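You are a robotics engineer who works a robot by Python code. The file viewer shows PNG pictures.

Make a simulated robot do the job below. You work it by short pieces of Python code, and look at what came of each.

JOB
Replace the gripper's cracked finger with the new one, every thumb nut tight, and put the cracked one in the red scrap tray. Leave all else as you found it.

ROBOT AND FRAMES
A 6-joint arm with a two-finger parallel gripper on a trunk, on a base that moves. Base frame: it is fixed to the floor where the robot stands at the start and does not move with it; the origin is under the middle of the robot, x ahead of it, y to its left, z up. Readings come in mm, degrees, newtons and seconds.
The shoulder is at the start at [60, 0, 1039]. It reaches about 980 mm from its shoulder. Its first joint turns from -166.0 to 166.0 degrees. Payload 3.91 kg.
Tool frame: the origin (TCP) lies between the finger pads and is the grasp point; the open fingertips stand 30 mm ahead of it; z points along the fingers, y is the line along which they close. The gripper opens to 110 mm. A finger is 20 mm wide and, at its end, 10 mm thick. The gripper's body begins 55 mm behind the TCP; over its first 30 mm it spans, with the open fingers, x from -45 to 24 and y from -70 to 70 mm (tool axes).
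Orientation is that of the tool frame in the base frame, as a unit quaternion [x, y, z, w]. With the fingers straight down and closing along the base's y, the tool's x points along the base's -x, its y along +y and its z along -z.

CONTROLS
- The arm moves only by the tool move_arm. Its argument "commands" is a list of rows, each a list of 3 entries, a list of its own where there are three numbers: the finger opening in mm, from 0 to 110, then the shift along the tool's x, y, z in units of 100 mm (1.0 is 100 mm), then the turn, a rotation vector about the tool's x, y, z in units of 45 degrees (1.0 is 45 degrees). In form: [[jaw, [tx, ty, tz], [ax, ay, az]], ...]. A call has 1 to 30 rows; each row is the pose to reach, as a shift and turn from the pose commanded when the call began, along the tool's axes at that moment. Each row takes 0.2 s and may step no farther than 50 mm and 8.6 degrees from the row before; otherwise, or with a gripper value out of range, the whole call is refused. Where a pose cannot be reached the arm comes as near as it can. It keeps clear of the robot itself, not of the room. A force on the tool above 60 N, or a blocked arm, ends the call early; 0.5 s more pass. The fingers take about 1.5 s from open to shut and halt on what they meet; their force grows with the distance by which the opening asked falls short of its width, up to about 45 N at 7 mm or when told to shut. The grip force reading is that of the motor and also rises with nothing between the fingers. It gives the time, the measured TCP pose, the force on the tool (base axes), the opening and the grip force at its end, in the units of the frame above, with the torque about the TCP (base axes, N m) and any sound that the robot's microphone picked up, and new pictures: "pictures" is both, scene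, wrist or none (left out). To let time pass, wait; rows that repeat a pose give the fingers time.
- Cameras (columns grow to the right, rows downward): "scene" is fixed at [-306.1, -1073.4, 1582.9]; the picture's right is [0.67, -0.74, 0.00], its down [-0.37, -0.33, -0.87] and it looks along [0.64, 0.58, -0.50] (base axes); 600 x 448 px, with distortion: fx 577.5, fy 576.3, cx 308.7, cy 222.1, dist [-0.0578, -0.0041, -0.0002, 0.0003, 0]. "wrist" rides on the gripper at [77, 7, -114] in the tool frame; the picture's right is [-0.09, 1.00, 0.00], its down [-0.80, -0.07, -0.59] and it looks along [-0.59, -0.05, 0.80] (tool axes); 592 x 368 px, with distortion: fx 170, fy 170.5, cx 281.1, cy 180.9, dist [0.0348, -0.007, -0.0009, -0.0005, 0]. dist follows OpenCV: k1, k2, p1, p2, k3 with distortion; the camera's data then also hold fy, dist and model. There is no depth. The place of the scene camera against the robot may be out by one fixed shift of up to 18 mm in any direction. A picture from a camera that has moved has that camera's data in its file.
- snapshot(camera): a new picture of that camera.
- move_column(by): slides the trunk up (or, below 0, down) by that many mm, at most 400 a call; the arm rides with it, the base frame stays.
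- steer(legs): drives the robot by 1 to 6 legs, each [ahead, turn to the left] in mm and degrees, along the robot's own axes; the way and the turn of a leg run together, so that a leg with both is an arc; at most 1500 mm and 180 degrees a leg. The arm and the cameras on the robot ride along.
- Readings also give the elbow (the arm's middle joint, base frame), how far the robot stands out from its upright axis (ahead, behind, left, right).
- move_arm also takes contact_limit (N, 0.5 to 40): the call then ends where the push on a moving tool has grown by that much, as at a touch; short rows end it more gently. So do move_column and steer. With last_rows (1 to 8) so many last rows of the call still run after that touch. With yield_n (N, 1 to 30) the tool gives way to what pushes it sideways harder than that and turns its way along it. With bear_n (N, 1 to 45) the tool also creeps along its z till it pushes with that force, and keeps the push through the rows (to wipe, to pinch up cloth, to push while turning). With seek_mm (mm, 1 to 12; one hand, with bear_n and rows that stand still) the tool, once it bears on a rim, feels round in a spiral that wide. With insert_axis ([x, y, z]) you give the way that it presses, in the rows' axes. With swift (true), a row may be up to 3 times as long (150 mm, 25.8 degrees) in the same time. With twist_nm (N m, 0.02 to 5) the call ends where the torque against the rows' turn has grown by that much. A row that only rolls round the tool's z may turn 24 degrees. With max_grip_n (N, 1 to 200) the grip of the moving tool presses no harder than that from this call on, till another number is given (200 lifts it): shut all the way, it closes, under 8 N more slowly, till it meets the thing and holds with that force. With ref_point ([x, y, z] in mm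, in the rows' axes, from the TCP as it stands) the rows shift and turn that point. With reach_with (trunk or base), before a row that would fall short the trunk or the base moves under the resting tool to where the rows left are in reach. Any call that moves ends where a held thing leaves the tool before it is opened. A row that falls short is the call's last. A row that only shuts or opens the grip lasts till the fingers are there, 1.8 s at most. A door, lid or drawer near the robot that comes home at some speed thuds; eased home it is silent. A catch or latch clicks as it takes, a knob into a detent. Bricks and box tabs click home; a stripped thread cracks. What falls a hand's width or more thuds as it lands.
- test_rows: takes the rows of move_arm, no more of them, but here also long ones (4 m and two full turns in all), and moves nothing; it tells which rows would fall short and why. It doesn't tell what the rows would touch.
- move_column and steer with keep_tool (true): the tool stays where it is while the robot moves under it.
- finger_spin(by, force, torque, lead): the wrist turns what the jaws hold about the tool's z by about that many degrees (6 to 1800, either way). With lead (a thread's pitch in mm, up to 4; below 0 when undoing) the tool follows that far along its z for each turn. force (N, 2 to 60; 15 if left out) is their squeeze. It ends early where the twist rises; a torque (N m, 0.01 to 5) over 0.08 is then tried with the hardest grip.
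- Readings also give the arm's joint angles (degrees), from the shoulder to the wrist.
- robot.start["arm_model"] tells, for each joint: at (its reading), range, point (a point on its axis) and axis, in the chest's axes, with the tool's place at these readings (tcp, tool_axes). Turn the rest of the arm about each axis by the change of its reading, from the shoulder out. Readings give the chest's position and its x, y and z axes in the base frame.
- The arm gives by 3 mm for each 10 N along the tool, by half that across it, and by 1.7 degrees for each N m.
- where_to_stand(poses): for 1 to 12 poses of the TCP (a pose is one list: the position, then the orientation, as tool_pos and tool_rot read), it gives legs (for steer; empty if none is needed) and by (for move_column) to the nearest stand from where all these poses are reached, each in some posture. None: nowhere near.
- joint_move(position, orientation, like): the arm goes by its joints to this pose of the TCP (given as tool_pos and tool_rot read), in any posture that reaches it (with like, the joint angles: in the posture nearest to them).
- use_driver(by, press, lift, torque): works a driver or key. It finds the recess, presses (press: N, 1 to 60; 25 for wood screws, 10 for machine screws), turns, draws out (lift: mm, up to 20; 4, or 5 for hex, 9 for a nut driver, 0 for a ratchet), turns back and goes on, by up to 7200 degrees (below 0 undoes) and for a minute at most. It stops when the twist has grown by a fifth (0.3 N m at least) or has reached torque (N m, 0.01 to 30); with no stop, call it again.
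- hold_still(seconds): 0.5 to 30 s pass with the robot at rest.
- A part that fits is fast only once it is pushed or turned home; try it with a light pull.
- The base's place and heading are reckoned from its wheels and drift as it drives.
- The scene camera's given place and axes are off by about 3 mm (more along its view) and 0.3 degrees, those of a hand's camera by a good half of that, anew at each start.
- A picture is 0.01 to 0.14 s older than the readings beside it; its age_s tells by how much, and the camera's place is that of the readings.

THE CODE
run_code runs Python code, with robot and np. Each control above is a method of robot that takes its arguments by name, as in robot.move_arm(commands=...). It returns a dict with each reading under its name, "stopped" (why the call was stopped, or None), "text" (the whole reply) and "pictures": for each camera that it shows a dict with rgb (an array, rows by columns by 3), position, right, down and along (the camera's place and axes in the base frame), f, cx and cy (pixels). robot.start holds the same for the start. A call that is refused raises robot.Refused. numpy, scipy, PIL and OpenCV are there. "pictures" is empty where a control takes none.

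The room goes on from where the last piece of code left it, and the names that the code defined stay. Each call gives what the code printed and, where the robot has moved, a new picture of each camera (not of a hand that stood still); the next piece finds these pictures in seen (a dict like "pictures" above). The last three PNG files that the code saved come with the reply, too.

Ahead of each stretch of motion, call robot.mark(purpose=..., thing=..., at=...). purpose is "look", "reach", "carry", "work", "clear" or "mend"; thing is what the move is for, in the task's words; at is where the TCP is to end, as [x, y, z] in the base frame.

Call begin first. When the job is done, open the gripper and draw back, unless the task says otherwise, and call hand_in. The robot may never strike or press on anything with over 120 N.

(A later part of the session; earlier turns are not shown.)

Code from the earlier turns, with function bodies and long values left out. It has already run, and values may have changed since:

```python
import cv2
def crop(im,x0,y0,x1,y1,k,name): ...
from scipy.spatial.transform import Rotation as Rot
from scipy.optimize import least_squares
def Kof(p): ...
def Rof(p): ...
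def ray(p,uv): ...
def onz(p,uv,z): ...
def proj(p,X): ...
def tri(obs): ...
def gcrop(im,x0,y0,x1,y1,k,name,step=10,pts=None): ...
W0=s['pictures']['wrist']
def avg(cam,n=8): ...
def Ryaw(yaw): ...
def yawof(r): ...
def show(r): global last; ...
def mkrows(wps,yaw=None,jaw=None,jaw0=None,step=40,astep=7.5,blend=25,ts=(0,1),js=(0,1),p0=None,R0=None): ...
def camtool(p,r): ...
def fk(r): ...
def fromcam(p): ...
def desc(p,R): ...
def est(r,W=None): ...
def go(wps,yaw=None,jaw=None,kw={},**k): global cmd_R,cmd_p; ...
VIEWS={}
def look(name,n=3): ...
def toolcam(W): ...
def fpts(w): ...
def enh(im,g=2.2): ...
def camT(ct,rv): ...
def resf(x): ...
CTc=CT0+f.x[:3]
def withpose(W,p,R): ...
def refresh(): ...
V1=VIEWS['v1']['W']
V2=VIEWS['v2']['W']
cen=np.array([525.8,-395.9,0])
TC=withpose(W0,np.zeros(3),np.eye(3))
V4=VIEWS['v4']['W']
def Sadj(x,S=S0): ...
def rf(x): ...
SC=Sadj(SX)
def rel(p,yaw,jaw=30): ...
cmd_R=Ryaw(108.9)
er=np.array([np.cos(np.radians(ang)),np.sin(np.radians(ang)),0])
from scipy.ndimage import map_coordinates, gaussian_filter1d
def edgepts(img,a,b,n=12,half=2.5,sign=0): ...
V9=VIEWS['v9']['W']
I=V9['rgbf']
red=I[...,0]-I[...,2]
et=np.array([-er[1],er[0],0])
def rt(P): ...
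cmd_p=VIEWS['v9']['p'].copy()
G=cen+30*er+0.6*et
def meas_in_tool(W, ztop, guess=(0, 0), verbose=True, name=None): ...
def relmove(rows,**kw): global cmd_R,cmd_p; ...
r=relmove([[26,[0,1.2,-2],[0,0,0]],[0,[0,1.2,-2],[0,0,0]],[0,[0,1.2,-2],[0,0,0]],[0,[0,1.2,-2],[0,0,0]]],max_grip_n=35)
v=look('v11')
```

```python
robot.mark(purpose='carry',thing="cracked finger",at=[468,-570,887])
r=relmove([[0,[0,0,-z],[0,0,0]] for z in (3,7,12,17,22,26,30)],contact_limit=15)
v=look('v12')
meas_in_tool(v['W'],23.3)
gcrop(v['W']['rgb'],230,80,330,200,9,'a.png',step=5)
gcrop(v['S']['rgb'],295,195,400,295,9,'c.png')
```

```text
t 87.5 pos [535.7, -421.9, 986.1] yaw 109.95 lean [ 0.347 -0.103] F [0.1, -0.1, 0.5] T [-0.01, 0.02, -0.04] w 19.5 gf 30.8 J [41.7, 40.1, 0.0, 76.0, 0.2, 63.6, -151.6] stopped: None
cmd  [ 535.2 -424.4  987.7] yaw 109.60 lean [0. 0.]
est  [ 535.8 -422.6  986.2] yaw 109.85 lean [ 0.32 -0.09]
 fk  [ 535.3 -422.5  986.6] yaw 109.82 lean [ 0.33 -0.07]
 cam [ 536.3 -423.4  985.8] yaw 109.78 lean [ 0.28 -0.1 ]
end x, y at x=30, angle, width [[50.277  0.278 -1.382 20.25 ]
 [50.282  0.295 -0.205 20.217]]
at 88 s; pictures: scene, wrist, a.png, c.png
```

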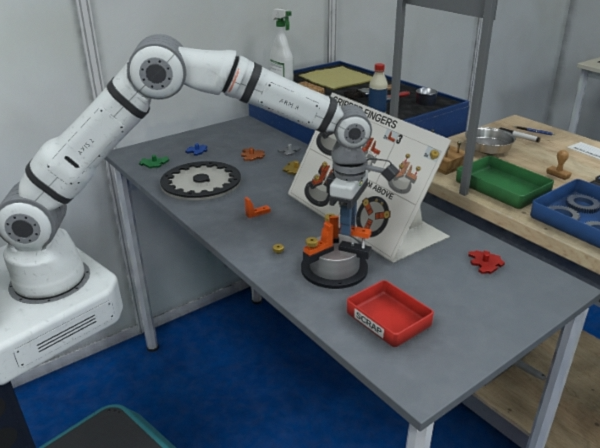

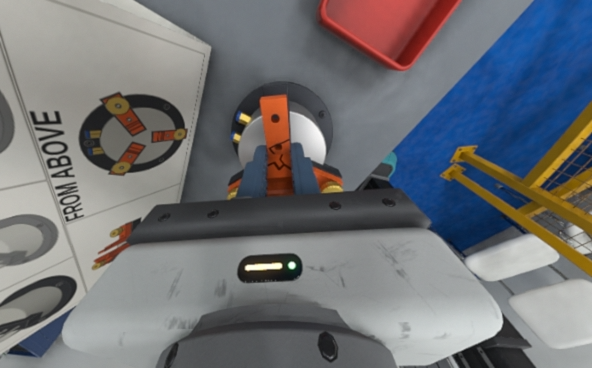

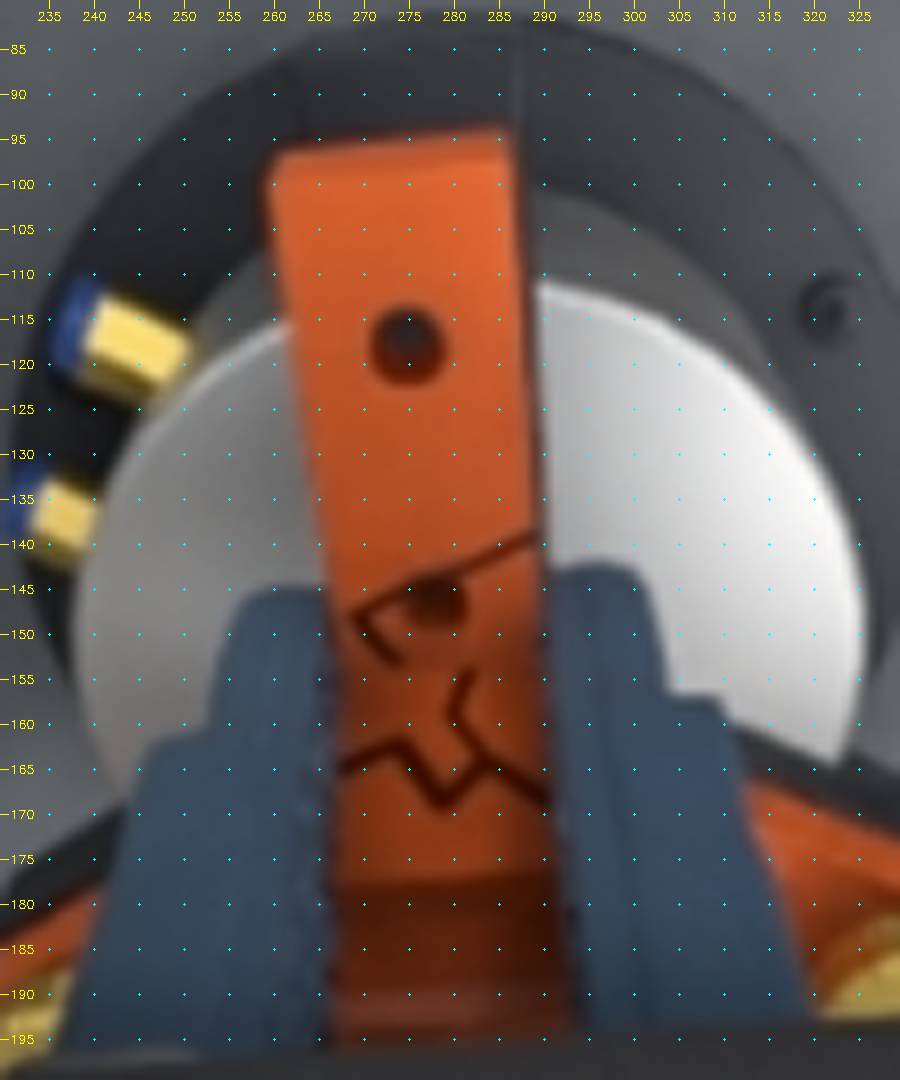

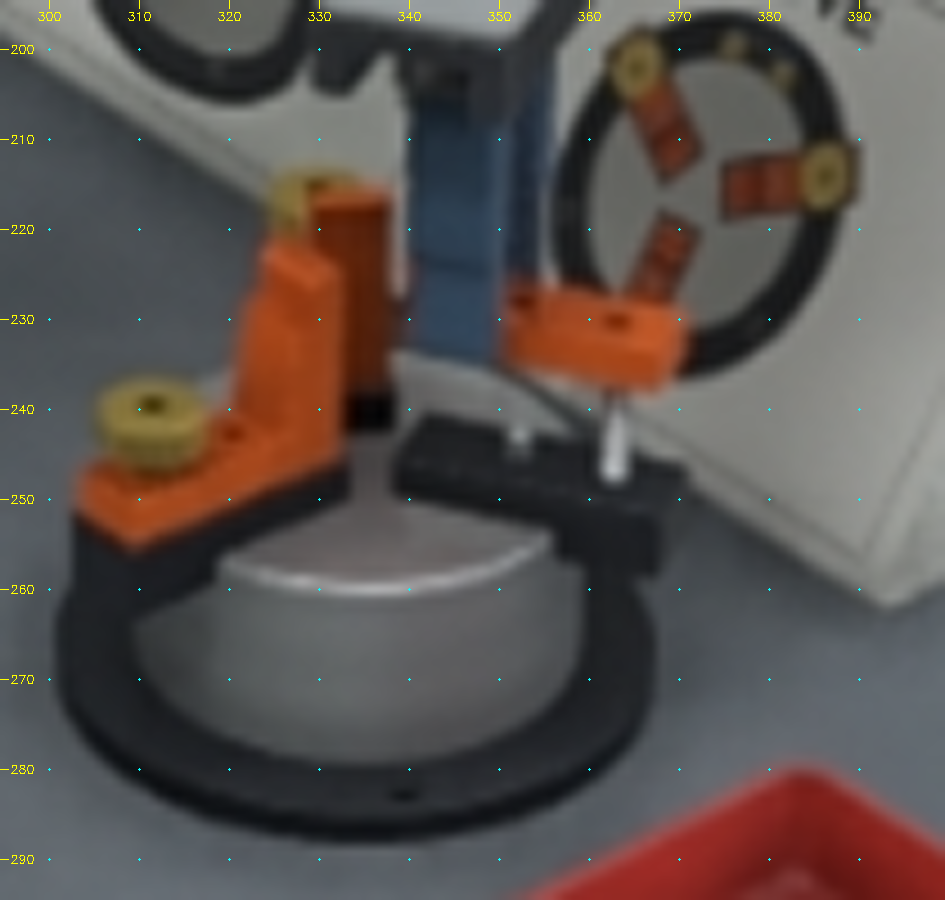

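```python
cmd_p=np.array([535.6,-423.5,986.1])
r=go([[535.6,-426,1002],[466,-568,985],[466,-568,897]],90,0,blend=45)
v=look('v13')
rows=[[0,[0,0,0.02*i],[0,0,0]] for i in range(1,10)]
r=robot.move_arm(commands=rows,contact_limit=3);show(r)
v=look('v14')
gcrop(v['S']['rgb'],290,195,450,360,6,'c.png')
```

```text
t 89.6 pos [468.0, -568.5, 895.7] yaw 90.16 lean [ 0.405 -0.08 ] F [-0.8, 0.0, -0.3] T [-0.02, -0.04, 0.0] w 19.5 gf 30.4 J [54.4, 55.5, 0.0, 61.2, 0.3, 63.0, -144.7] stopped: None
cmd  [ 466. -568.  897.] yaw 90.00 lean [0. 0.]
est  [ 467.5 -568.   896.7] yaw 90.19 lean [ 0.39 -0.08]
 fk  [ 467.6 -568.   896.8] yaw 90.17 lean [ 0.38 -0.09]
 cam [ 467.  -567.4  897.5] yaw 90.23 lean [ 0.39 -0.08]
t 91.5 pos [467.5, -569.7, 888.3] yaw 90.16 lean [ 0.405 -0.08 ] F [-0.2, -0.7, 0.9] T [-0.02, -0.02, 0.01] w 19.5 gf 31.1 J [54.4, 56.1, 0.0, 61.3, 0.3, 62.2, -144.8] stopped: stopped in row 7: the force on the tool changed by as much as was asked; the commanded pose now lies on the row's line, as far along as the tool got
cmd  [ 466. -568.  897.] yaw 90.00 lean [0. 0.]
est  [ 467.6 -569.2  888.3] yaw 90.22 lean [ 0.4  -0.17]
 fk  [ 468.  -568.5  888.9] yaw 90.27 lean [ 0.44 -0.17]
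 cam [ 467.3 -569.4  887.8] yaw 90.22 lean [ 0.36 -0.27]
at 91 s; pictures: scene, wrist, c.png
```

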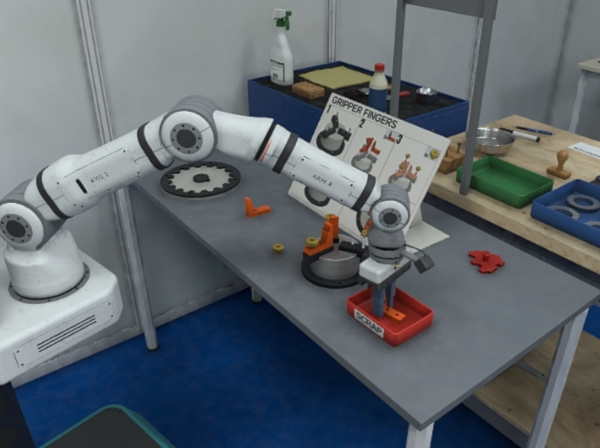

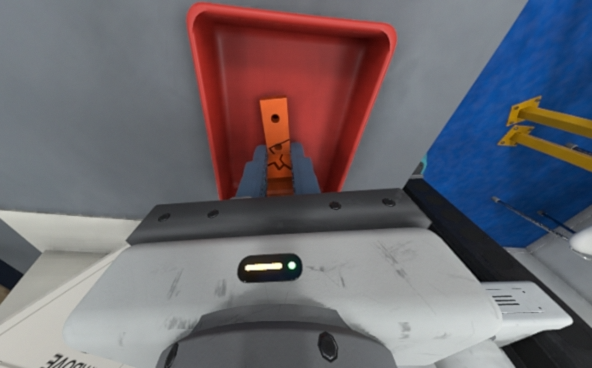

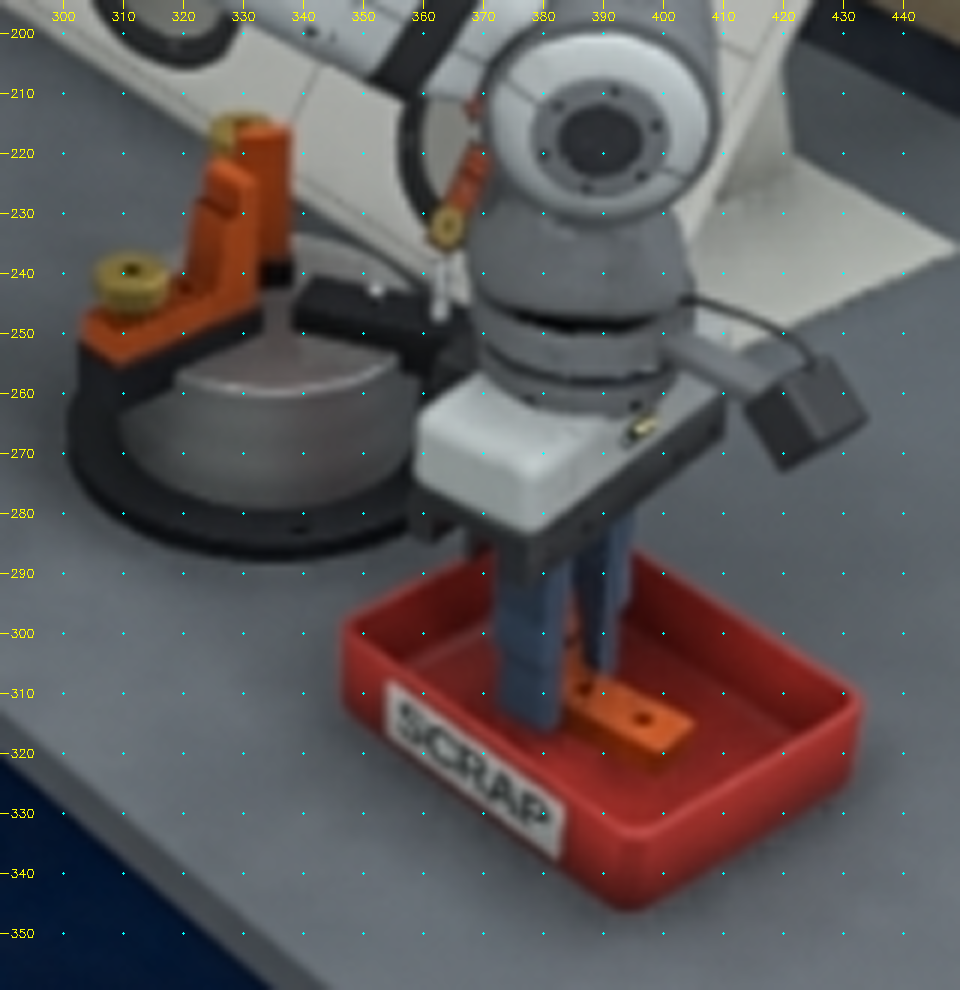

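```python
cmd_p=np.array([467.0,-568.8,888.3]);cmd_R=Ryaw(90.1)
robot.mark(purpose='clear',thing="cracked finger",at=[467,-569,960])
r=robot.move_arm(commands=[[36,[0,0,0],[0,0,0]]]);show(r)
robot.mark(purpose='reach',thing="new finger",at=[576.3,-73.6,883])
r=go([[467,-568.8,1040],[545,-220,1040],[576.3,-73.6,990],[576.3,-73.6,942]],160.5,36,blend=70,ts=(0.15,0.9),step=48)
v=look('v15')
gcrop(v['W']['rgb'],220,70,340,200,8,'a.png',step=5)
```

```text
t 92.0 pos [467.6, -569.7, 888.0] yaw 90.16 lean [ 0.243 -0.081] F [0.0, -0.5, 0.2] T [-0.01, 0.01, 0.03] w 35.9 gf 0.1 J [54.4, 56.2, 0.0, 61.3, 0.2, 62.2, -144.7] stopped: None
t 95.7 pos [576.6, -72.1, 938.4] yaw 160.66 lean [ 0.639 -0.341] F [0.0, 0.3, -0.1] T [0.01, -0.05, 0.03] w 35.9 gf 0.1 J [8.0, 28.7, 0.0, 105.0, -0.2, 45.8, -168.4] stopped: None
cmd  [576.3 -73.6 942. ] yaw 160.50 lean [0. 0.]
est  [575.9 -72.  938.7] yaw 160.59 lean [ 0.57 -0.26]
 fk  [575.1 -72.5 938.2] yaw 160.55 lean [ 0.47 -0.22]
 cam [576.1 -71.5 939.3] yaw 160.57 lean [ 0.62 -0.22]
at 96 s; pictures: scene, wrist, a.png
```

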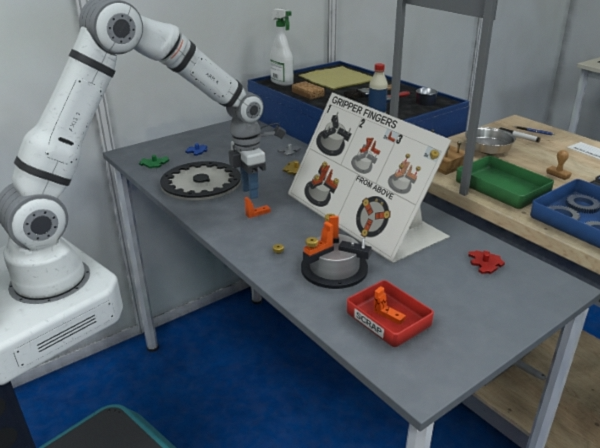

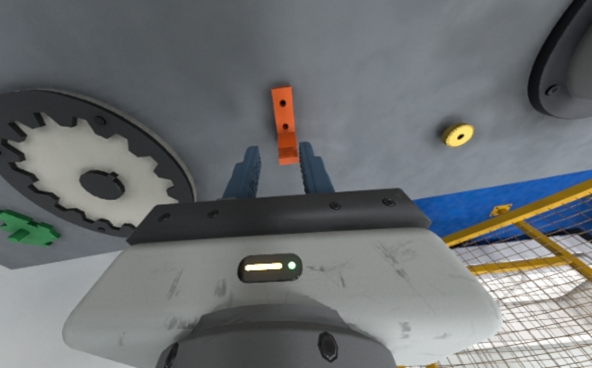

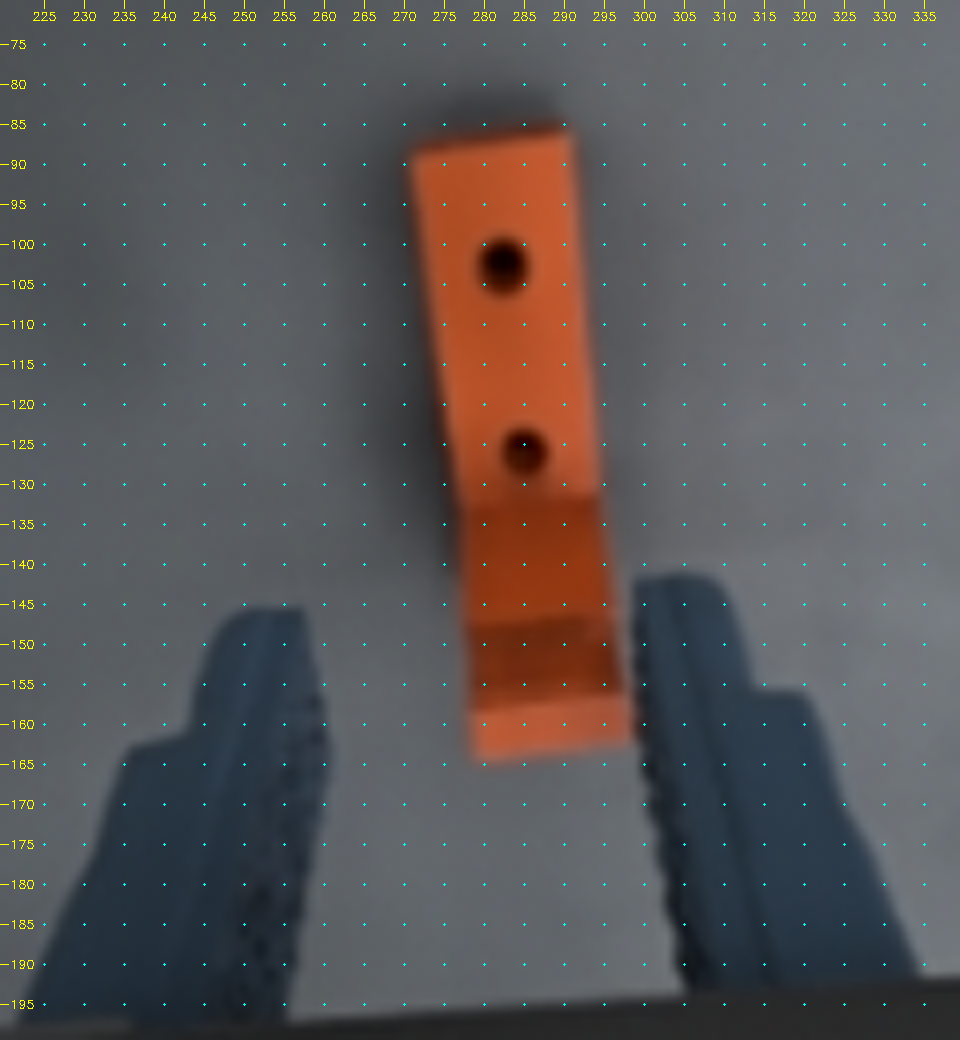

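```python
V=v['W'];I=V['rgbf'];zf=859.5
pin=onz(V,(285,126),zf);stud=onz(V,(282.3,102.8),zf);print(pin,stud,np.linalg.norm(pin-stud),np.degrees(np.arctan2(*(stud-pin)[1::-1])))
angs=[]
for img in (I[...,0],I[...,0]-I[...,2]):
    L=np.array([onz(V,u,zf) for u in edgepts(img,(271,91),(276.7,130))]);Rr=np.array([onz(V,u,zf) for u in edgepts(img,(291.2,89),(294.6,128))])
    a=[np.degrees(np.arctan(np.polyfit(E[:,0],E[:,1],1)[0])) for E in(L,Rr)];angs+=a
    e=np.array([np.cos(np.radians(np.mean(a))),np.sin(np.radians(np.mean(a))),0]);t=np.array([-e[1],e[0],0])
    print(a,(L-stud).mean(0)@t,(Rr-stud).mean(0)@t)
print('tri',tri([(V,(282.3,102.8)),(SC,(263.5,207.7))]),tri([(V,(285,126)),(SC,(255.1,209.8))]))
old_hole=onz(TC,(274.8,118.0),23.3);print('old stud hole in tool',old_hole,'pin',onz(TC,(277.8,146.5),23.3))
an=np.mean(angs);e=np.array([np.cos(np.radians(an)),np.sin(np.radians(an)),0]);GN=stud-e*old_hole[0];print(an,GN)
```

```text
[581.864 -82.19  859.5  ] [605.145 -89.326 859.5  ] 24.350329699181707 -17.04147508512319
[np.float64(-17.533480044325643), np.float64(-16.8775259209321)] 10.068564293310619 -10.355850912859891
[np.float64(-17.508881627523344), np.float64(-17.130674492164637)] 10.153545347168722 -10.297467119524455
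tri (array([605.433, -89.309, 861.991]), [0.3, 0.3]) (array([582.391, -82.097, 862.393]), [0.5, 0.5])
old stud hole in tool [34.256  0.253 23.3  ] pin [10.109  0.165 23.3  ]
-17.26264052123643 [572.432 -79.161 859.5  ]
at 96 s; pictures: none, as the robot has not moved
```

```python
cmd_p=v['p'].copy();cmd_R=Rot.from_matrix(v['R'])
r=go([[GN[0],GN[1],922],[GN[0],GN[1],883.5]],161.5,32,jaw0=36,step=25,js=(0.5,1))
v=look('v16')
meas_in_tool(v['W'],v['p'][2]-859.5)
gcrop(v['W']['rgb'],230,80,330,200,9,'a.png',step=5)
gcrop(v['S']['rgb'],215,160,300,240,11,'c.png')
```

```text
t 97.0 pos [573.3, -80.0, 885.7] yaw 161.36 lean [-0.226  0.037] F [0.1, 0.8, 0.0] T [0.02, -0.01, -0.03] w 32.5 gf 0.2 J [8.8, 33.8, 0.0, 106.4, 0.0, 40.0, -170.2] stopped: None
cmd  [572.4 -79.2 883.5] yaw 161.50 lean [0. 0.]
est  [573.  -79.2 885.4] yaw 161.38 lean [-0.17  0.03]
 fk  [572.5 -78.9 885.2] yaw 161.41 lean [-0.2   0.03]
 cam [573.3 -78.7 885.4] yaw 161.37 lean [-0.07  0.02]
end x, y at x=30, angle, width [[47.635 -0.249 -1.499 20.548]
 [48.926 -0.304 -1.43  20.541]]
at 97 s; pictures: scene, wrist, a.png, c.png
```

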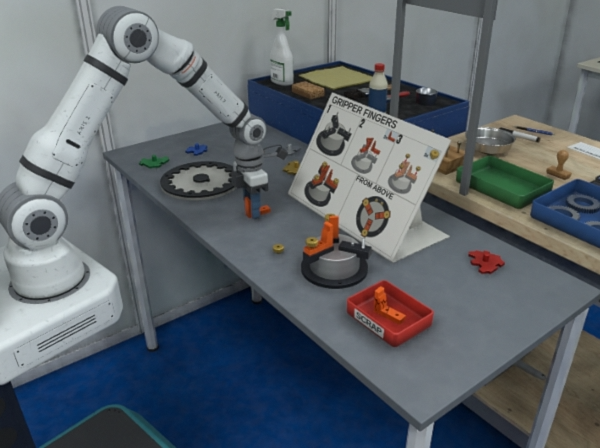

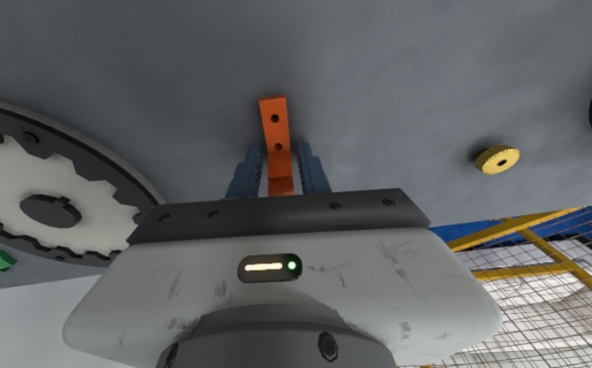

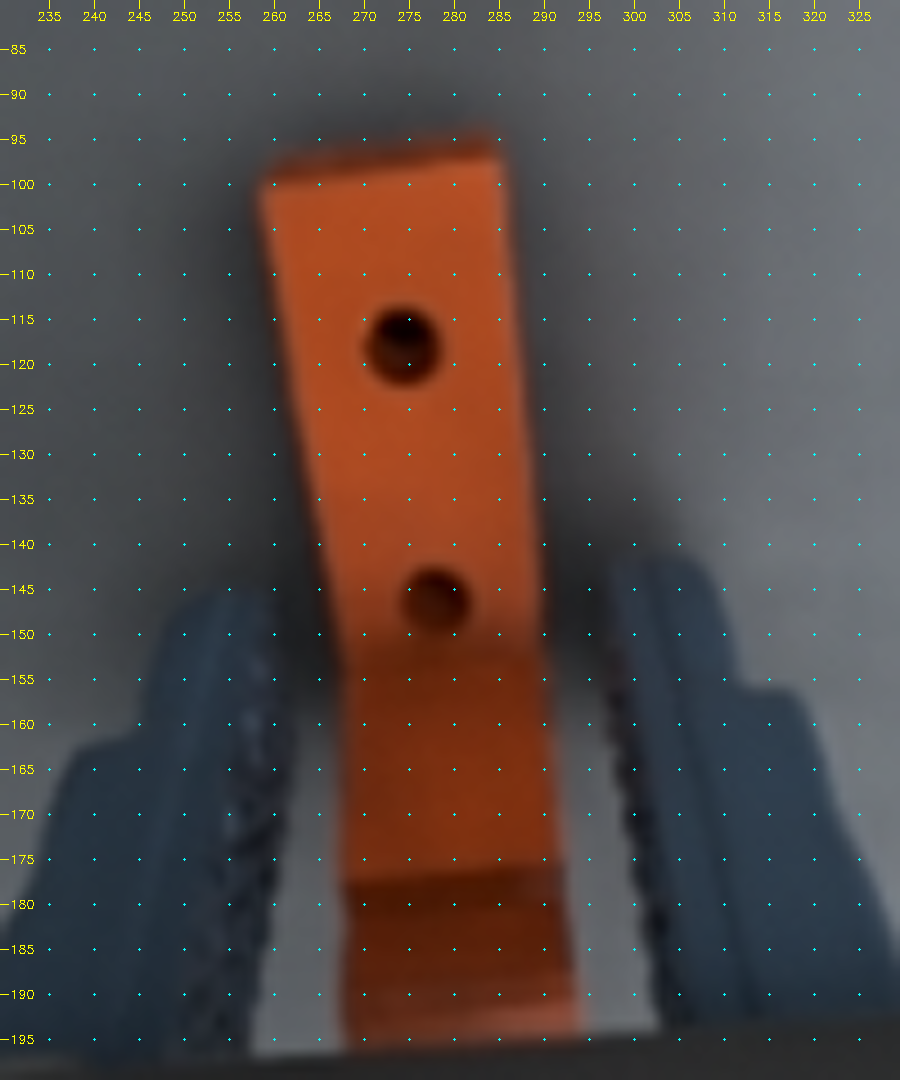

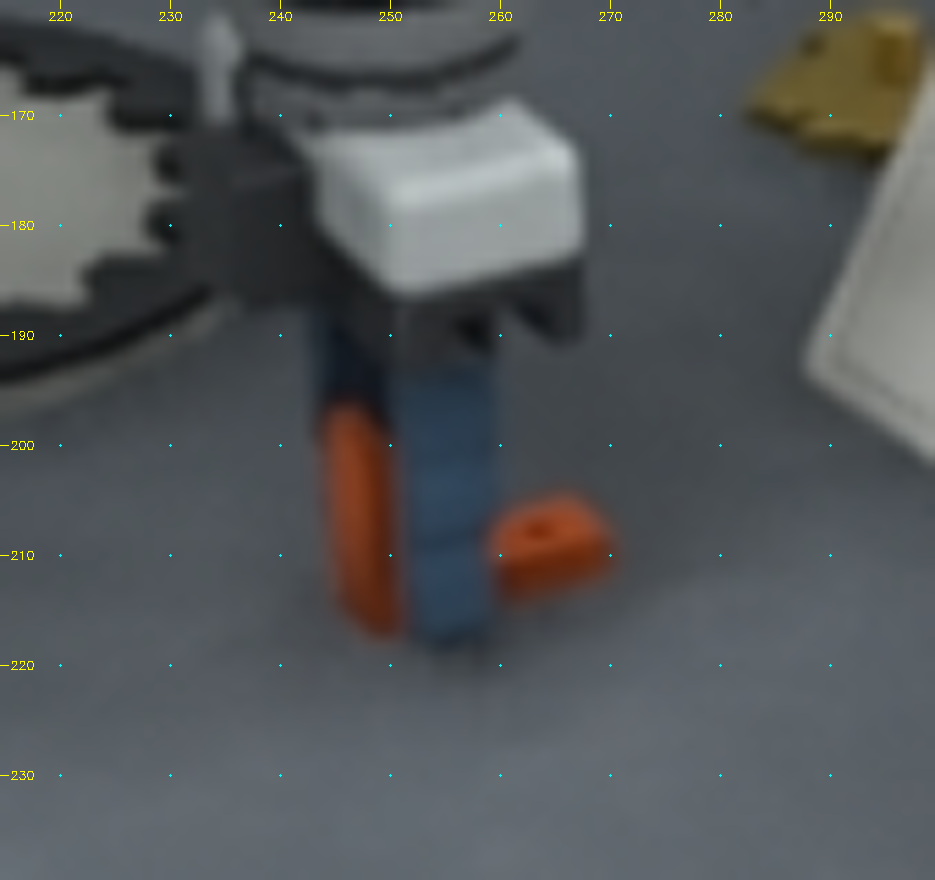

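```python
r=relmove([[0,[0,0,0],[0,0,0]]],max_grip_n=35)
v=look('v17')
assert 18<r['gripper_width']<21
robot.mark(purpose='carry',thing="new finger",at=[535.7,-424,956])
r=go([[GN[0],GN[1],960],[555,-250,1040],[535.7,-424,1040],[535.7,-424,989]],109.7,0,blend=70,ts=(0.1,0.8),step=45)
v=look('v18')
meas_in_tool(v['W'],23.3)
gcrop(v['W']['rgb'],230,80,330,200,9,'a.png',step=5)
gcrop(v['S']['rgb'],295,195,400,295,9,'c.png')
```

```text
t 98.3 pos [572.5, -79.1, 884.3] yaw 161.36 lean [-0.226  0.037] F [-0.4, 0.2, 0.5] T [0.05, 0.03, 0.03] w 19.8 gf 30.7 J [8.9, 33.8, 0.0, 106.4, 0.0, 40.0, -170.2] stopped: None
cmd  [572.4 -79.2 883.5] yaw 161.50 lean [0. 0.]
est  [572.7 -79.1 884.6] yaw 161.33 lean [-0.18 -0.02]
 fk  [572.3 -79.8 885.2] yaw 161.31 lean [-0.2   0.03]
 cam [573.2 -78.2 884.3] yaw 161.32 lean [-0.11 -0.11]
t 101.4 pos [533.6, -426.5, 990.7] yaw 109.63 lean [-0.121  0.226] F [-0.5, -0.4, 0.1] T [0.03, -0.01, -0.04] w 19.8 gf 30.9 J [42.0, 40.2, 0.0, 74.9, 0.1, 65.1, -151.7] stopped: None
cmd  [ 535.7 -424.   989. ] yaw 109.70 lean [0. 0.]
est  [ 533.7 -425.8  991.4] yaw 109.65 lean [-0.08  0.2 ]
 fk  [ 533.5 -425.8  992.3] yaw 109.66 lean [-0.1   0.19]
 cam [ 534.  -425.3  991.4] yaw 109.66 lean [-0.03  0.18]
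end x, y at x=30, angle, width [[50.014 -0.356 -1.329 19.38 ]
 [49.995 -0.105 -0.542 19.796]]
at 101 s; pictures: scene, wrist, a.png, c.png
```

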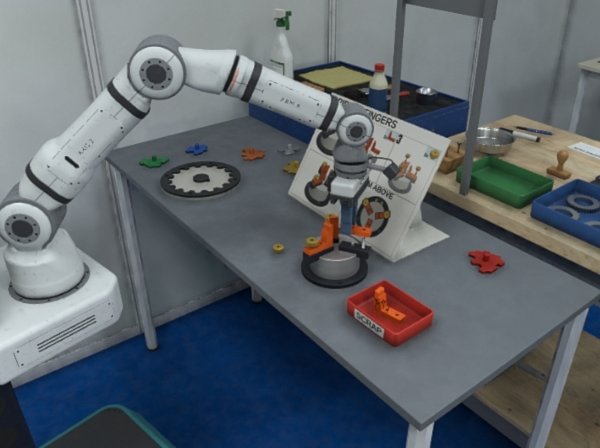

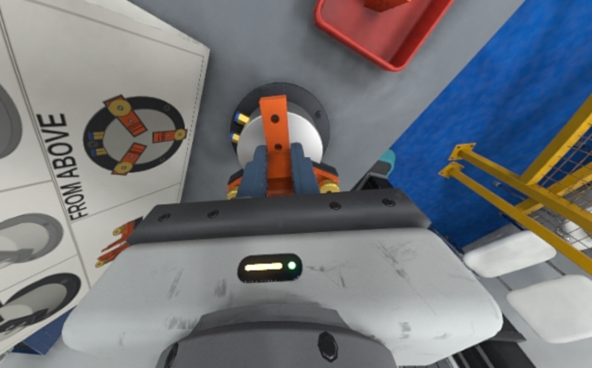

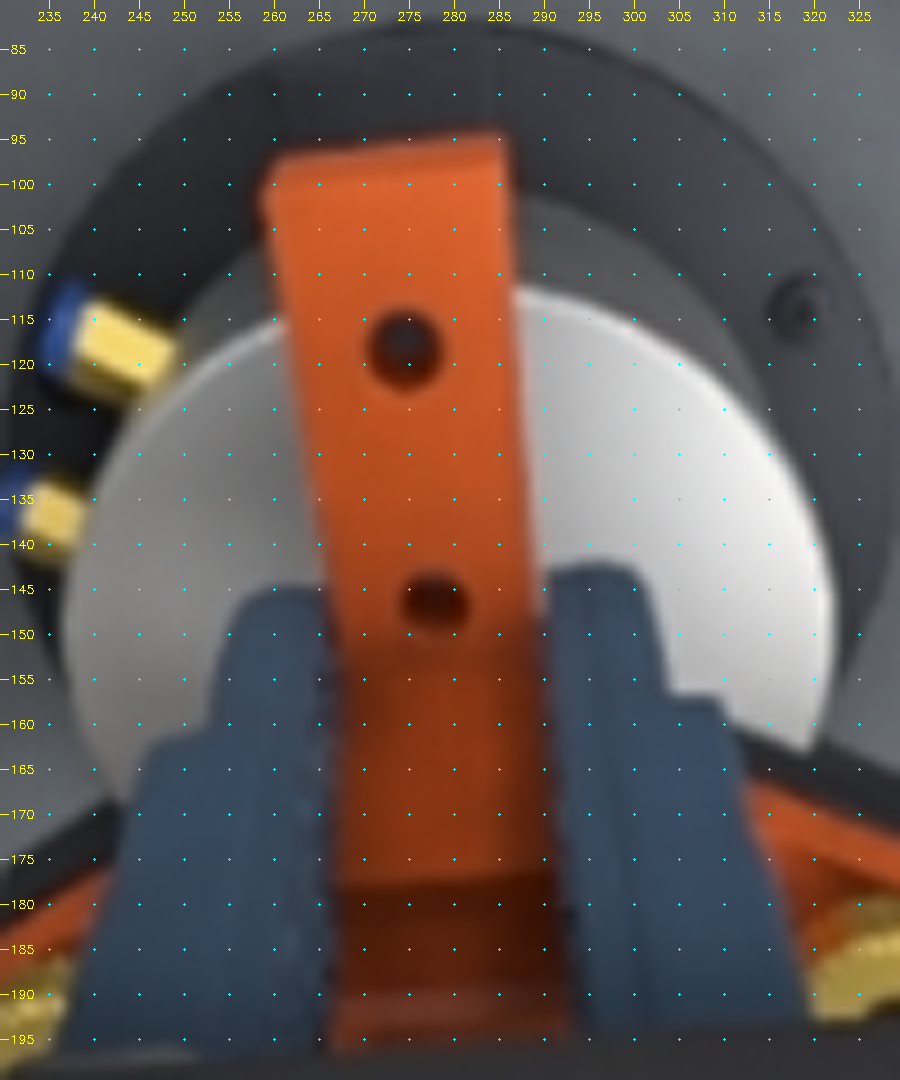

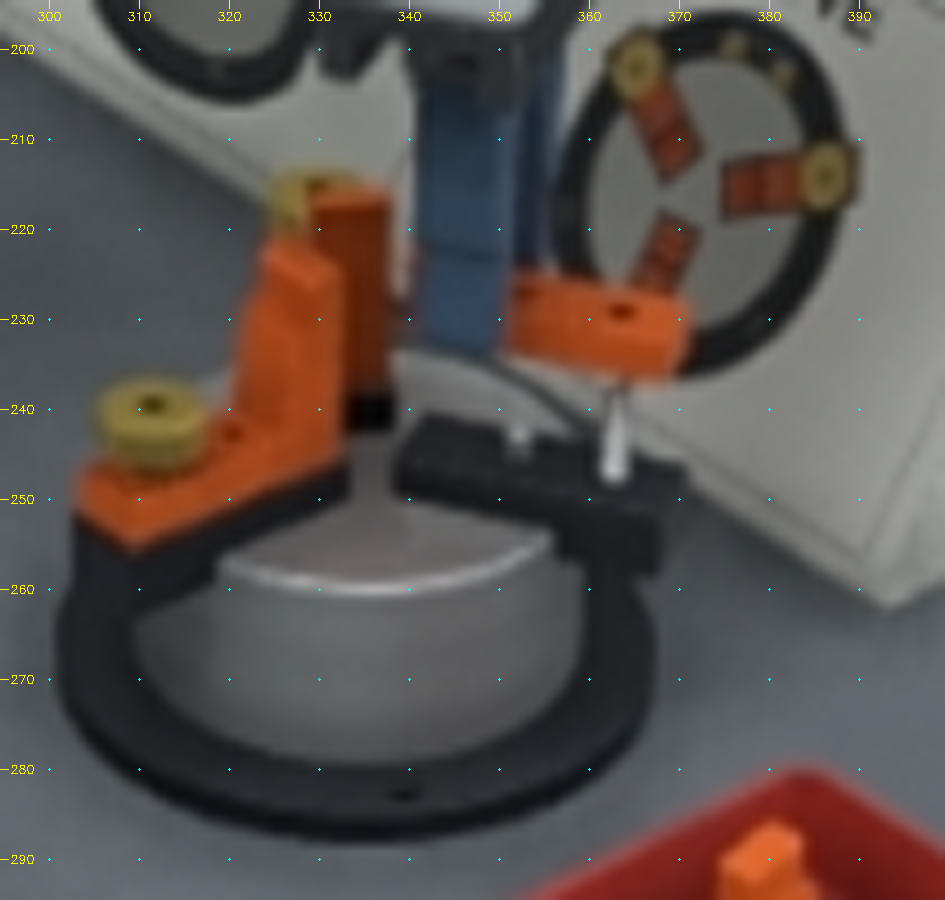

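```python
def gray(W): return cv2.cvtColor(W['rgbf'].astype(np.float32),cv2.COLOR_RGB2GRAY)
mask=np.zeros((368,592),np.uint8);mask[8:180,8:584]=255;mask[180:260,8:95]=255
cv2.fillPoly(mask,[np.array([[250,85],[296,85],[298,132],[330,140],[350,200],[210,200],[230,145],[254,135]])],0)
def track(ref,oth,pts):
    g0=gray(VIEWS[ref]['W']);g1=gray(VIEWS[oth]['W'])
    p1,st,_=cv2.calcOpticalFlowPyrLK(g0.astype(np.uint8),g1.astype(np.uint8),pts.astype(np.float32),None,winSize=(15,15),maxLevel=3)
    out=np.full((len(pts),2),np.nan);h=7
    for i,(a,b) in enumerate(zip(pts[:,0],p1[:,0])):
        if not st[i]: continue
        T=cv2.getRectSubPix(g0,(2*h+1,2*h+1),tuple(map(float,a)));M=np.array([[1,0,b[0]-h],[0,1,b[1]-h]],np.float32)
        try: cc,M=cv2.findTransformECC(T,g1,M,cv2.MOTION_AFFINE,(3,50,1e-5),None,1)
        except cv2.error: continue
        if cc>0.96 and np.abs(M[:,:2]-np.eye(2)).max()<0.35: out[i]=M@[h,h,1]
    return out
def bundle(ref,names):
    pts=cv2.goodFeaturesToTrack(gray(VIEWS[ref]['W']),90,0.01,6,mask=mask)
    obs={ref:pts[:,0].astype(float)}
    for n in names: obs[n]=track(ref,n,pts)
    N=[ref]+names
    good=np.sum([~np.isnan(obs[n][:,0]) for n in N],0)>=3
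    obs={n:o[good] for n,o in obs.items()}
    D=np.array([ray(TC,u)[1] for u in obs[ref]])
    def poses(x): return [(VIEWS[n]['p']+x[6*i:6*i+3],Rot.from_rotvec(x[6*i+3:6*i+6],degrees=True).as_matrix()@VIEWS[n]['R']) for i,n in enumerate(N)]
    def rf(x):
        P=poses(x);idp=x[6*len(N):];X=P[0][0]+(CTc+D*(1000/idp)[:,None])@P[0][1].T;R=[]
        for n,(p,Rm) in zip(N[1:],P[1:]):
            e=(proj(withpose(W0,p,Rm),X)-obs[n]);R.append(np.nan_to_num(e).ravel()/0.1)
        pr=x[:6*len(N)].reshape(-1,6)/np.array([.5,.5,.5,.04,.04,.04])
        return np.r_[np.concatenate(R),pr.ravel()]
    f=least_squares(rf,np.r_[np.zeros(6*len(N)),np.full(len(D),3.)],loss='soft_l1');f=least_squares(rf,f.x,loss='cauchy',f_scale=2)
    print('pts',{n:int((~np.isnan(obs[n][:,0])).sum()) for n in N},'median res px',np.median(np.abs(f.fun[f.fun!=0]))*0.1)
    out=dict(zip(N,poses(f.x)))
    for n in N: print(n,np.round(out[n][0],2),desc(*out[n]),' prior',np.round(VIEWS[n]['p'],1))
    return out
B=bundle('v12',['v9','v10','v11','v18'])
def holec(W,uv,r=4.3):
    img=W['rgbf'][...,0];c=np.array(uv,float)
    for it in range(3):
        P=[]
        for a in np.linspace(0,2*np.pi,24,endpoint=False):
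            ss=np.arange(r-2.5,r+3,0.1);d=np.array([np.cos(a),np.sin(a)])
            pr=map_coordinates(img,[c[1]+ss*d[1],c[0]+ss*d[0]],order=3);g=np.gradient(gaussian_filter1d(pr,3));P.append(c+ss[np.argmax(g)]*d)
        P=np.array(P,np.float32);el=cv2.fitEllipse(P);c=np.array(el[0])
    return c,el[1]
for n in('v12','v13','v17','v18'):
    c1=holec(VIEWS[n]['W'],(274.6,118));c2=holec(VIEWS[n]['W'],(277.8,146.5),3.7);print(n,c1,c2,onz(TC,c1[0],23.3),onz(TC,c2[0],23.3))
    print('  step',edgepts(VIEWS[n]['W']['rgbf'][...,0],(270,177.7),(284,176.8),6).mean(0),'end',edgepts(VIEWS[n]['W']['rgbf'][...,0]-VIEWS[n]['W']['rgbf'][...,2],(264,96),(282,94.3),6).mean(0))
```

```text
pts {'v12': 85, 'v9': 84, 'v10': 59, 'v11': 53, 'v18': 85} median res px 0.045231246372196665
v12 [ 535.66 -422.57  986.1 ] [ 535.7 -422.6  986.1] yaw 109.89 lean [ 0.32 -0.1 ]  prior [ 535.8 -422.6  986.2]
v9 [ 534.77 -425.67 1012.44] [ 534.8 -425.7 1012.4] yaw 109.35 lean [ 0.39 -0.1 ]  prior [ 535.4 -425.2 1012.6]
v10 [ 537.28 -424.09  954.08] [ 537.3 -424.1  954.1] yaw 109.89 lean [ 0.31 -0.07]  prior [ 537.1 -424.6  953.8]
v11 [ 535.83 -424.23  955.64] [ 535.8 -424.2  955.6] yaw 109.90 lean [ 0.3  -0.12]  prior [ 535.6 -423.9  955.9]
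v18 [ 533.87 -425.66  991.67] [ 533.9 -425.7  991.7] yaw 109.62 lean [-0.09  0.21]  prior [ 533.7 -425.8  991.4]
v12 (array([274.738, 118.126]), (8.299881935119629, 8.855870246887207)) (array([277.412, 146.142]), (6.388767719268799, 9.571365356445312)) [34.165  0.194 23.3  ] [10.473 -0.138 23.3  ]
  step [276.995 177.167] end [273.    95.15]
v13 (array([274.738, 118.237]), (8.2977933883667, 8.681815147399902)) (array([277.324, 146.292]), (6.53641939163208, 9.689760208129883)) [34.081  0.184 23.3  ] [10.34  -0.228 23.3  ]
  step [276.997 177.2  ] end [273.226  97.539]
v17 (array([274.529, 118.783]), (8.181230545043945, 8.582408905029297)) (array([277.951, 146.671]), (6.512754440307617, 7.658208847045898)) [33.683 -0.025 23.3  ] [ 9.937  0.279 23.3  ]
  step [277.003 177.3  ] end [273.111  96.328]
v18 (array([274.508, 118.515]), (8.255731582641602, 8.867635726928711)) (array([277.838, 146.426]), (6.045199871063232, 7.652024269104004)) [33.887 -0.019 23.3  ] [10.175  0.205 23.3  ]
  step [277.004 177.317] end [273.039  95.565]
at 101 s; pictures: none, as the robot has not moved
```

```python
def holepos(P,h): return P[0]+P[1]@np.array(h)
HN=[33.88,-0.02,33.3]
T=holepos(B['v11'],[34.17,0.19,27]);Cc=holepos(B['v18'],HN);print(T,Cc)
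d=T-Cc;d[2]=948.5-Cc[2];print(d)
dt=B['v18'][1].T@d
r=relmove([[0,dt*[.6,.6,.35],[0,0,0]],[0,dt*[1,1,.75],[0,0,0]],[0,dt,[0,0,0]]],contact_limit=5)
v=look('v19')
B=bundle('v12',['v10','v11','v18','v19'])
T=holepos(B['v11'],[34.17,0.19,27]);Cc=holepos(B['v19'],HN);print(T,Cc,T-Cc)
gcrop(v['S']['rgb'],330,215,380,265,18,'c.png')
```

```text
[ 547.424 -456.477  928.773] [ 545.213 -457.448  958.235]
[ 2.211  0.971 -9.735]
t 102.5 pos [536.7, -424.4, 982.0] yaw 109.63 lean [-0.055  0.319] F [-0.5, 0.1, 0.0] T [0.02, 0.0, -0.01] w 19.8 gf 30.1 J [41.7, 40.9, 0.0, 75.3, 0.2, 64.1, -151.4] stopped: None
cmd  [ 537.9 -423.1  979.3] yaw 109.70 lean [0. 0.]
est  [ 537.  -424.1  982.3] yaw 109.61 lean [-0.1   0.27]
 fk  [ 536.5 -423.6  981.9] yaw 109.62 lean [-0.12  0.33]
 cam [ 537.9 -424.3  982.9] yaw 109.58 lean [-0.13  0.16]
pts {'v12': 89, 'v10': 59, 'v11': 53, 'v18': 89, 'v19': 89} median res px 0.042403711947969214
v12 [ 535.57 -422.67  986.19] [ 535.6 -422.7  986.2] yaw 109.87 lean [ 0.32 -0.11]  prior [ 535.8 -422.6  986.2]
v10 [ 537.21 -424.18  954.15] [ 537.2 -424.2  954.2] yaw 109.88 lean [ 0.31 -0.09]  prior [ 537.1 -424.6  953.8]
v11 [ 535.8  -424.32  955.7 ] [ 535.8 -424.3  955.7] yaw 109.89 lean [ 0.29 -0.13]  prior [ 535.6 -423.9  955.9]
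v18 [ 533.83 -425.82  991.7 ] [ 533.8 -425.8  991.7] yaw 109.63 lean [-0.08  0.21]  prior [ 533.7 -425.8  991.4]
v19 [ 536.77 -424.11  981.9 ] [ 536.8 -424.1  981.9] yaw 109.63 lean [-0.1   0.26]  prior [ 537.  -424.1  982.3]
[ 547.377 -456.572  928.826] [ 548.114 -455.867  948.438] [ -0.736  -0.705 -19.612]
at 102 s; pictures: scene, wrist, c.png
```

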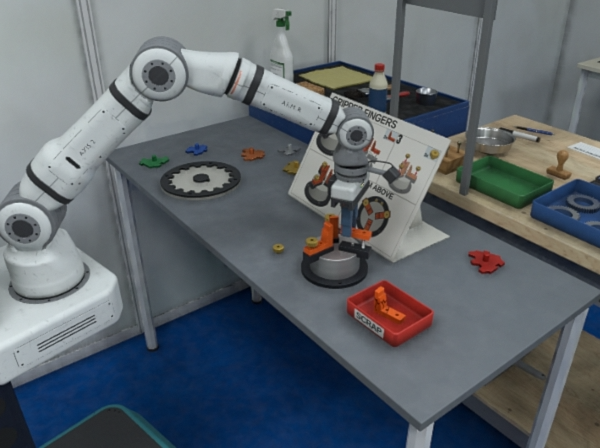

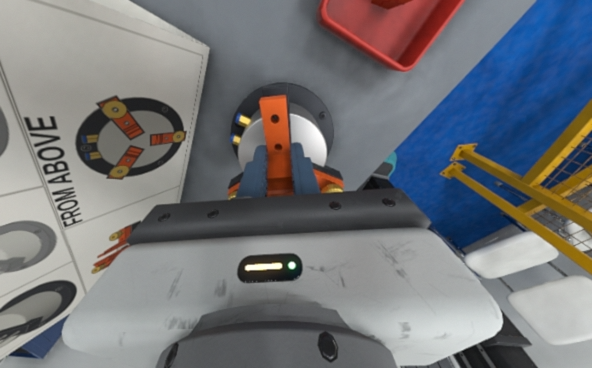

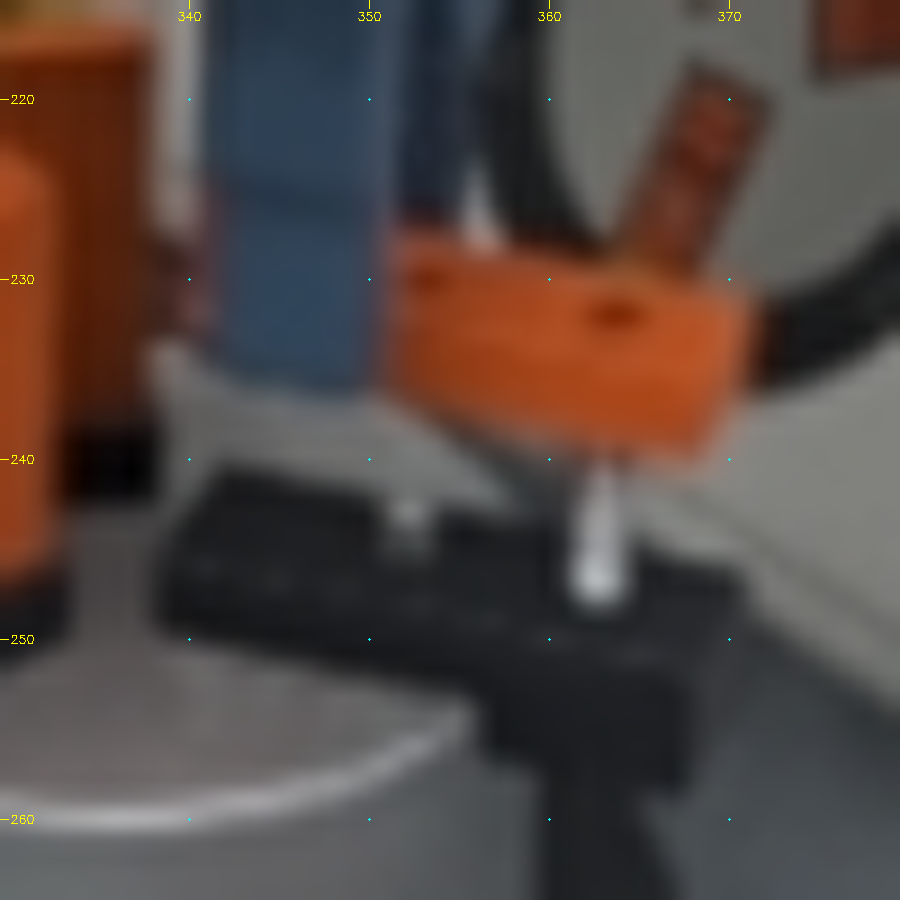

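```python
Rn=B['v19'][1]
rows=[[0,Rn.T@np.array([-0.5,-0.5,-z]),[0,0,0]] for z in (1.5,3,4.5,6,8,11,14,17,19,21,23,25,27,28.5,30)]
r=relmove(rows,contact_limit=7);print(r['text'])
v=look('v20')
B=bundle('v11',['v10','v12','v19','v20'])
T=holepos(B['v11'],[34.17,0.19,27]);Cc=holepos(B['v20'],HN);print(T,Cc,T-Cc)
gcrop(v['W']['rgb'],230,80,330,200,9,'a.png',step=5)
gcrop(v['S']['rgb'],330,215,380,265,18,'c.png')
```

```text
t 106.0 pos [535.8, -423.9, 956.3] yaw 109.63 lean [-0.121  0.226] F [-0.9, -0.2, 0.1] T [-0.03, 0.03, 0.0] w 19.8 gf 31.3 J [41.7, 42.4, 0.0, 76.7, 0.1, 61.1, -151.4] stopped: stopped in row 15: the force on the tool changed by as much as was asked; the commanded pose now lies on the row's line, as far along as the tool got
time_s: 106.0
tool_pos: [535.8, -423.9, 956.3]
tool_rot: [0.817, -0.576, -0.002, -0.001]
contact_force: [-0.9, -0.2, 0.1]
torque: [-0.03, 0.03, 0.0]
gripper_width: 19.8
finger_force: 31.3
joint angles: [41.7, 42.4, 0.0, 76.7, 0.1, 61.1, -151.4]
elbow: [282.1, -198.8, 1306.2]
joints allow a turn about the tool's z of: [320.0, -20.0]
trunk travel left (down, up): [-464.0, 146.0]
robot x, y, heading: [-3.1, 0.3, -0.1]
stands out: [598.0, 260.0, 263.0, 526.0]
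chest position: [-0.5, 0.4, 1038.6]
chest axes: [[1.0, 0.0001, 0.0], [-0.0001, 1.0, 0.0], [0.0, 0.0, 1.0]]
stopped in row 15: the force on the tool changed by as much as was asked; the commanded pose now lies on the row's line, as far along as the tool got
cmd  [ 537.5 -423.7  949.3] yaw 109.70 lean [0. 0.]
est  [ 536.8 -424.1  956.8] yaw 109.64 lean [-0.11  0.18]
 fk  [ 536.6 -424.1  956.8] yaw 109.66 lean [-0.1  0.2]
 cam [ 537.9 -424.3  957.2] yaw 109.62 lean [-0.12  0.13]
pts {'v11': 90, 'v10': 90, 'v12': 42, 'v19': 41, 'v20': 90} median res px 0.03969882883667708
v11 [ 535.81 -424.23  955.8 ] [ 535.8 -424.2  955.8] yaw 109.89 lean [ 0.29 -0.13]  prior [ 535.6 -423.9  955.9]
v10 [ 537.23 -424.04  954.28] [ 537.2 -424.   954.3] yaw 109.87 lean [ 0.31 -0.1 ]  prior [ 537.1 -424.6  953.8]
v12 [ 535.7  -422.64  986.3 ] [ 535.7 -422.6  986.3] yaw 109.90 lean [ 0.31 -0.06]  prior [ 535.8 -422.6  986.2]
v19 [ 536.88 -423.99  982.13] [ 536.9 -424.   982.1] yaw 109.63 lean [-0.12  0.25]  prior [ 537.  -424.1  982.3]
v20 [ 536.65 -424.38  956.51] [ 536.6 -424.4  956.5] yaw 109.61 lean [-0.08  0.17]  prior [ 536.8 -424.1  956.8]
[ 547.388 -456.484  928.931] [ 547.99  -456.191  923.097] [-0.602 -0.293  5.834]
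at 106 s; pictures: scene, wrist, a.png, c.png
```

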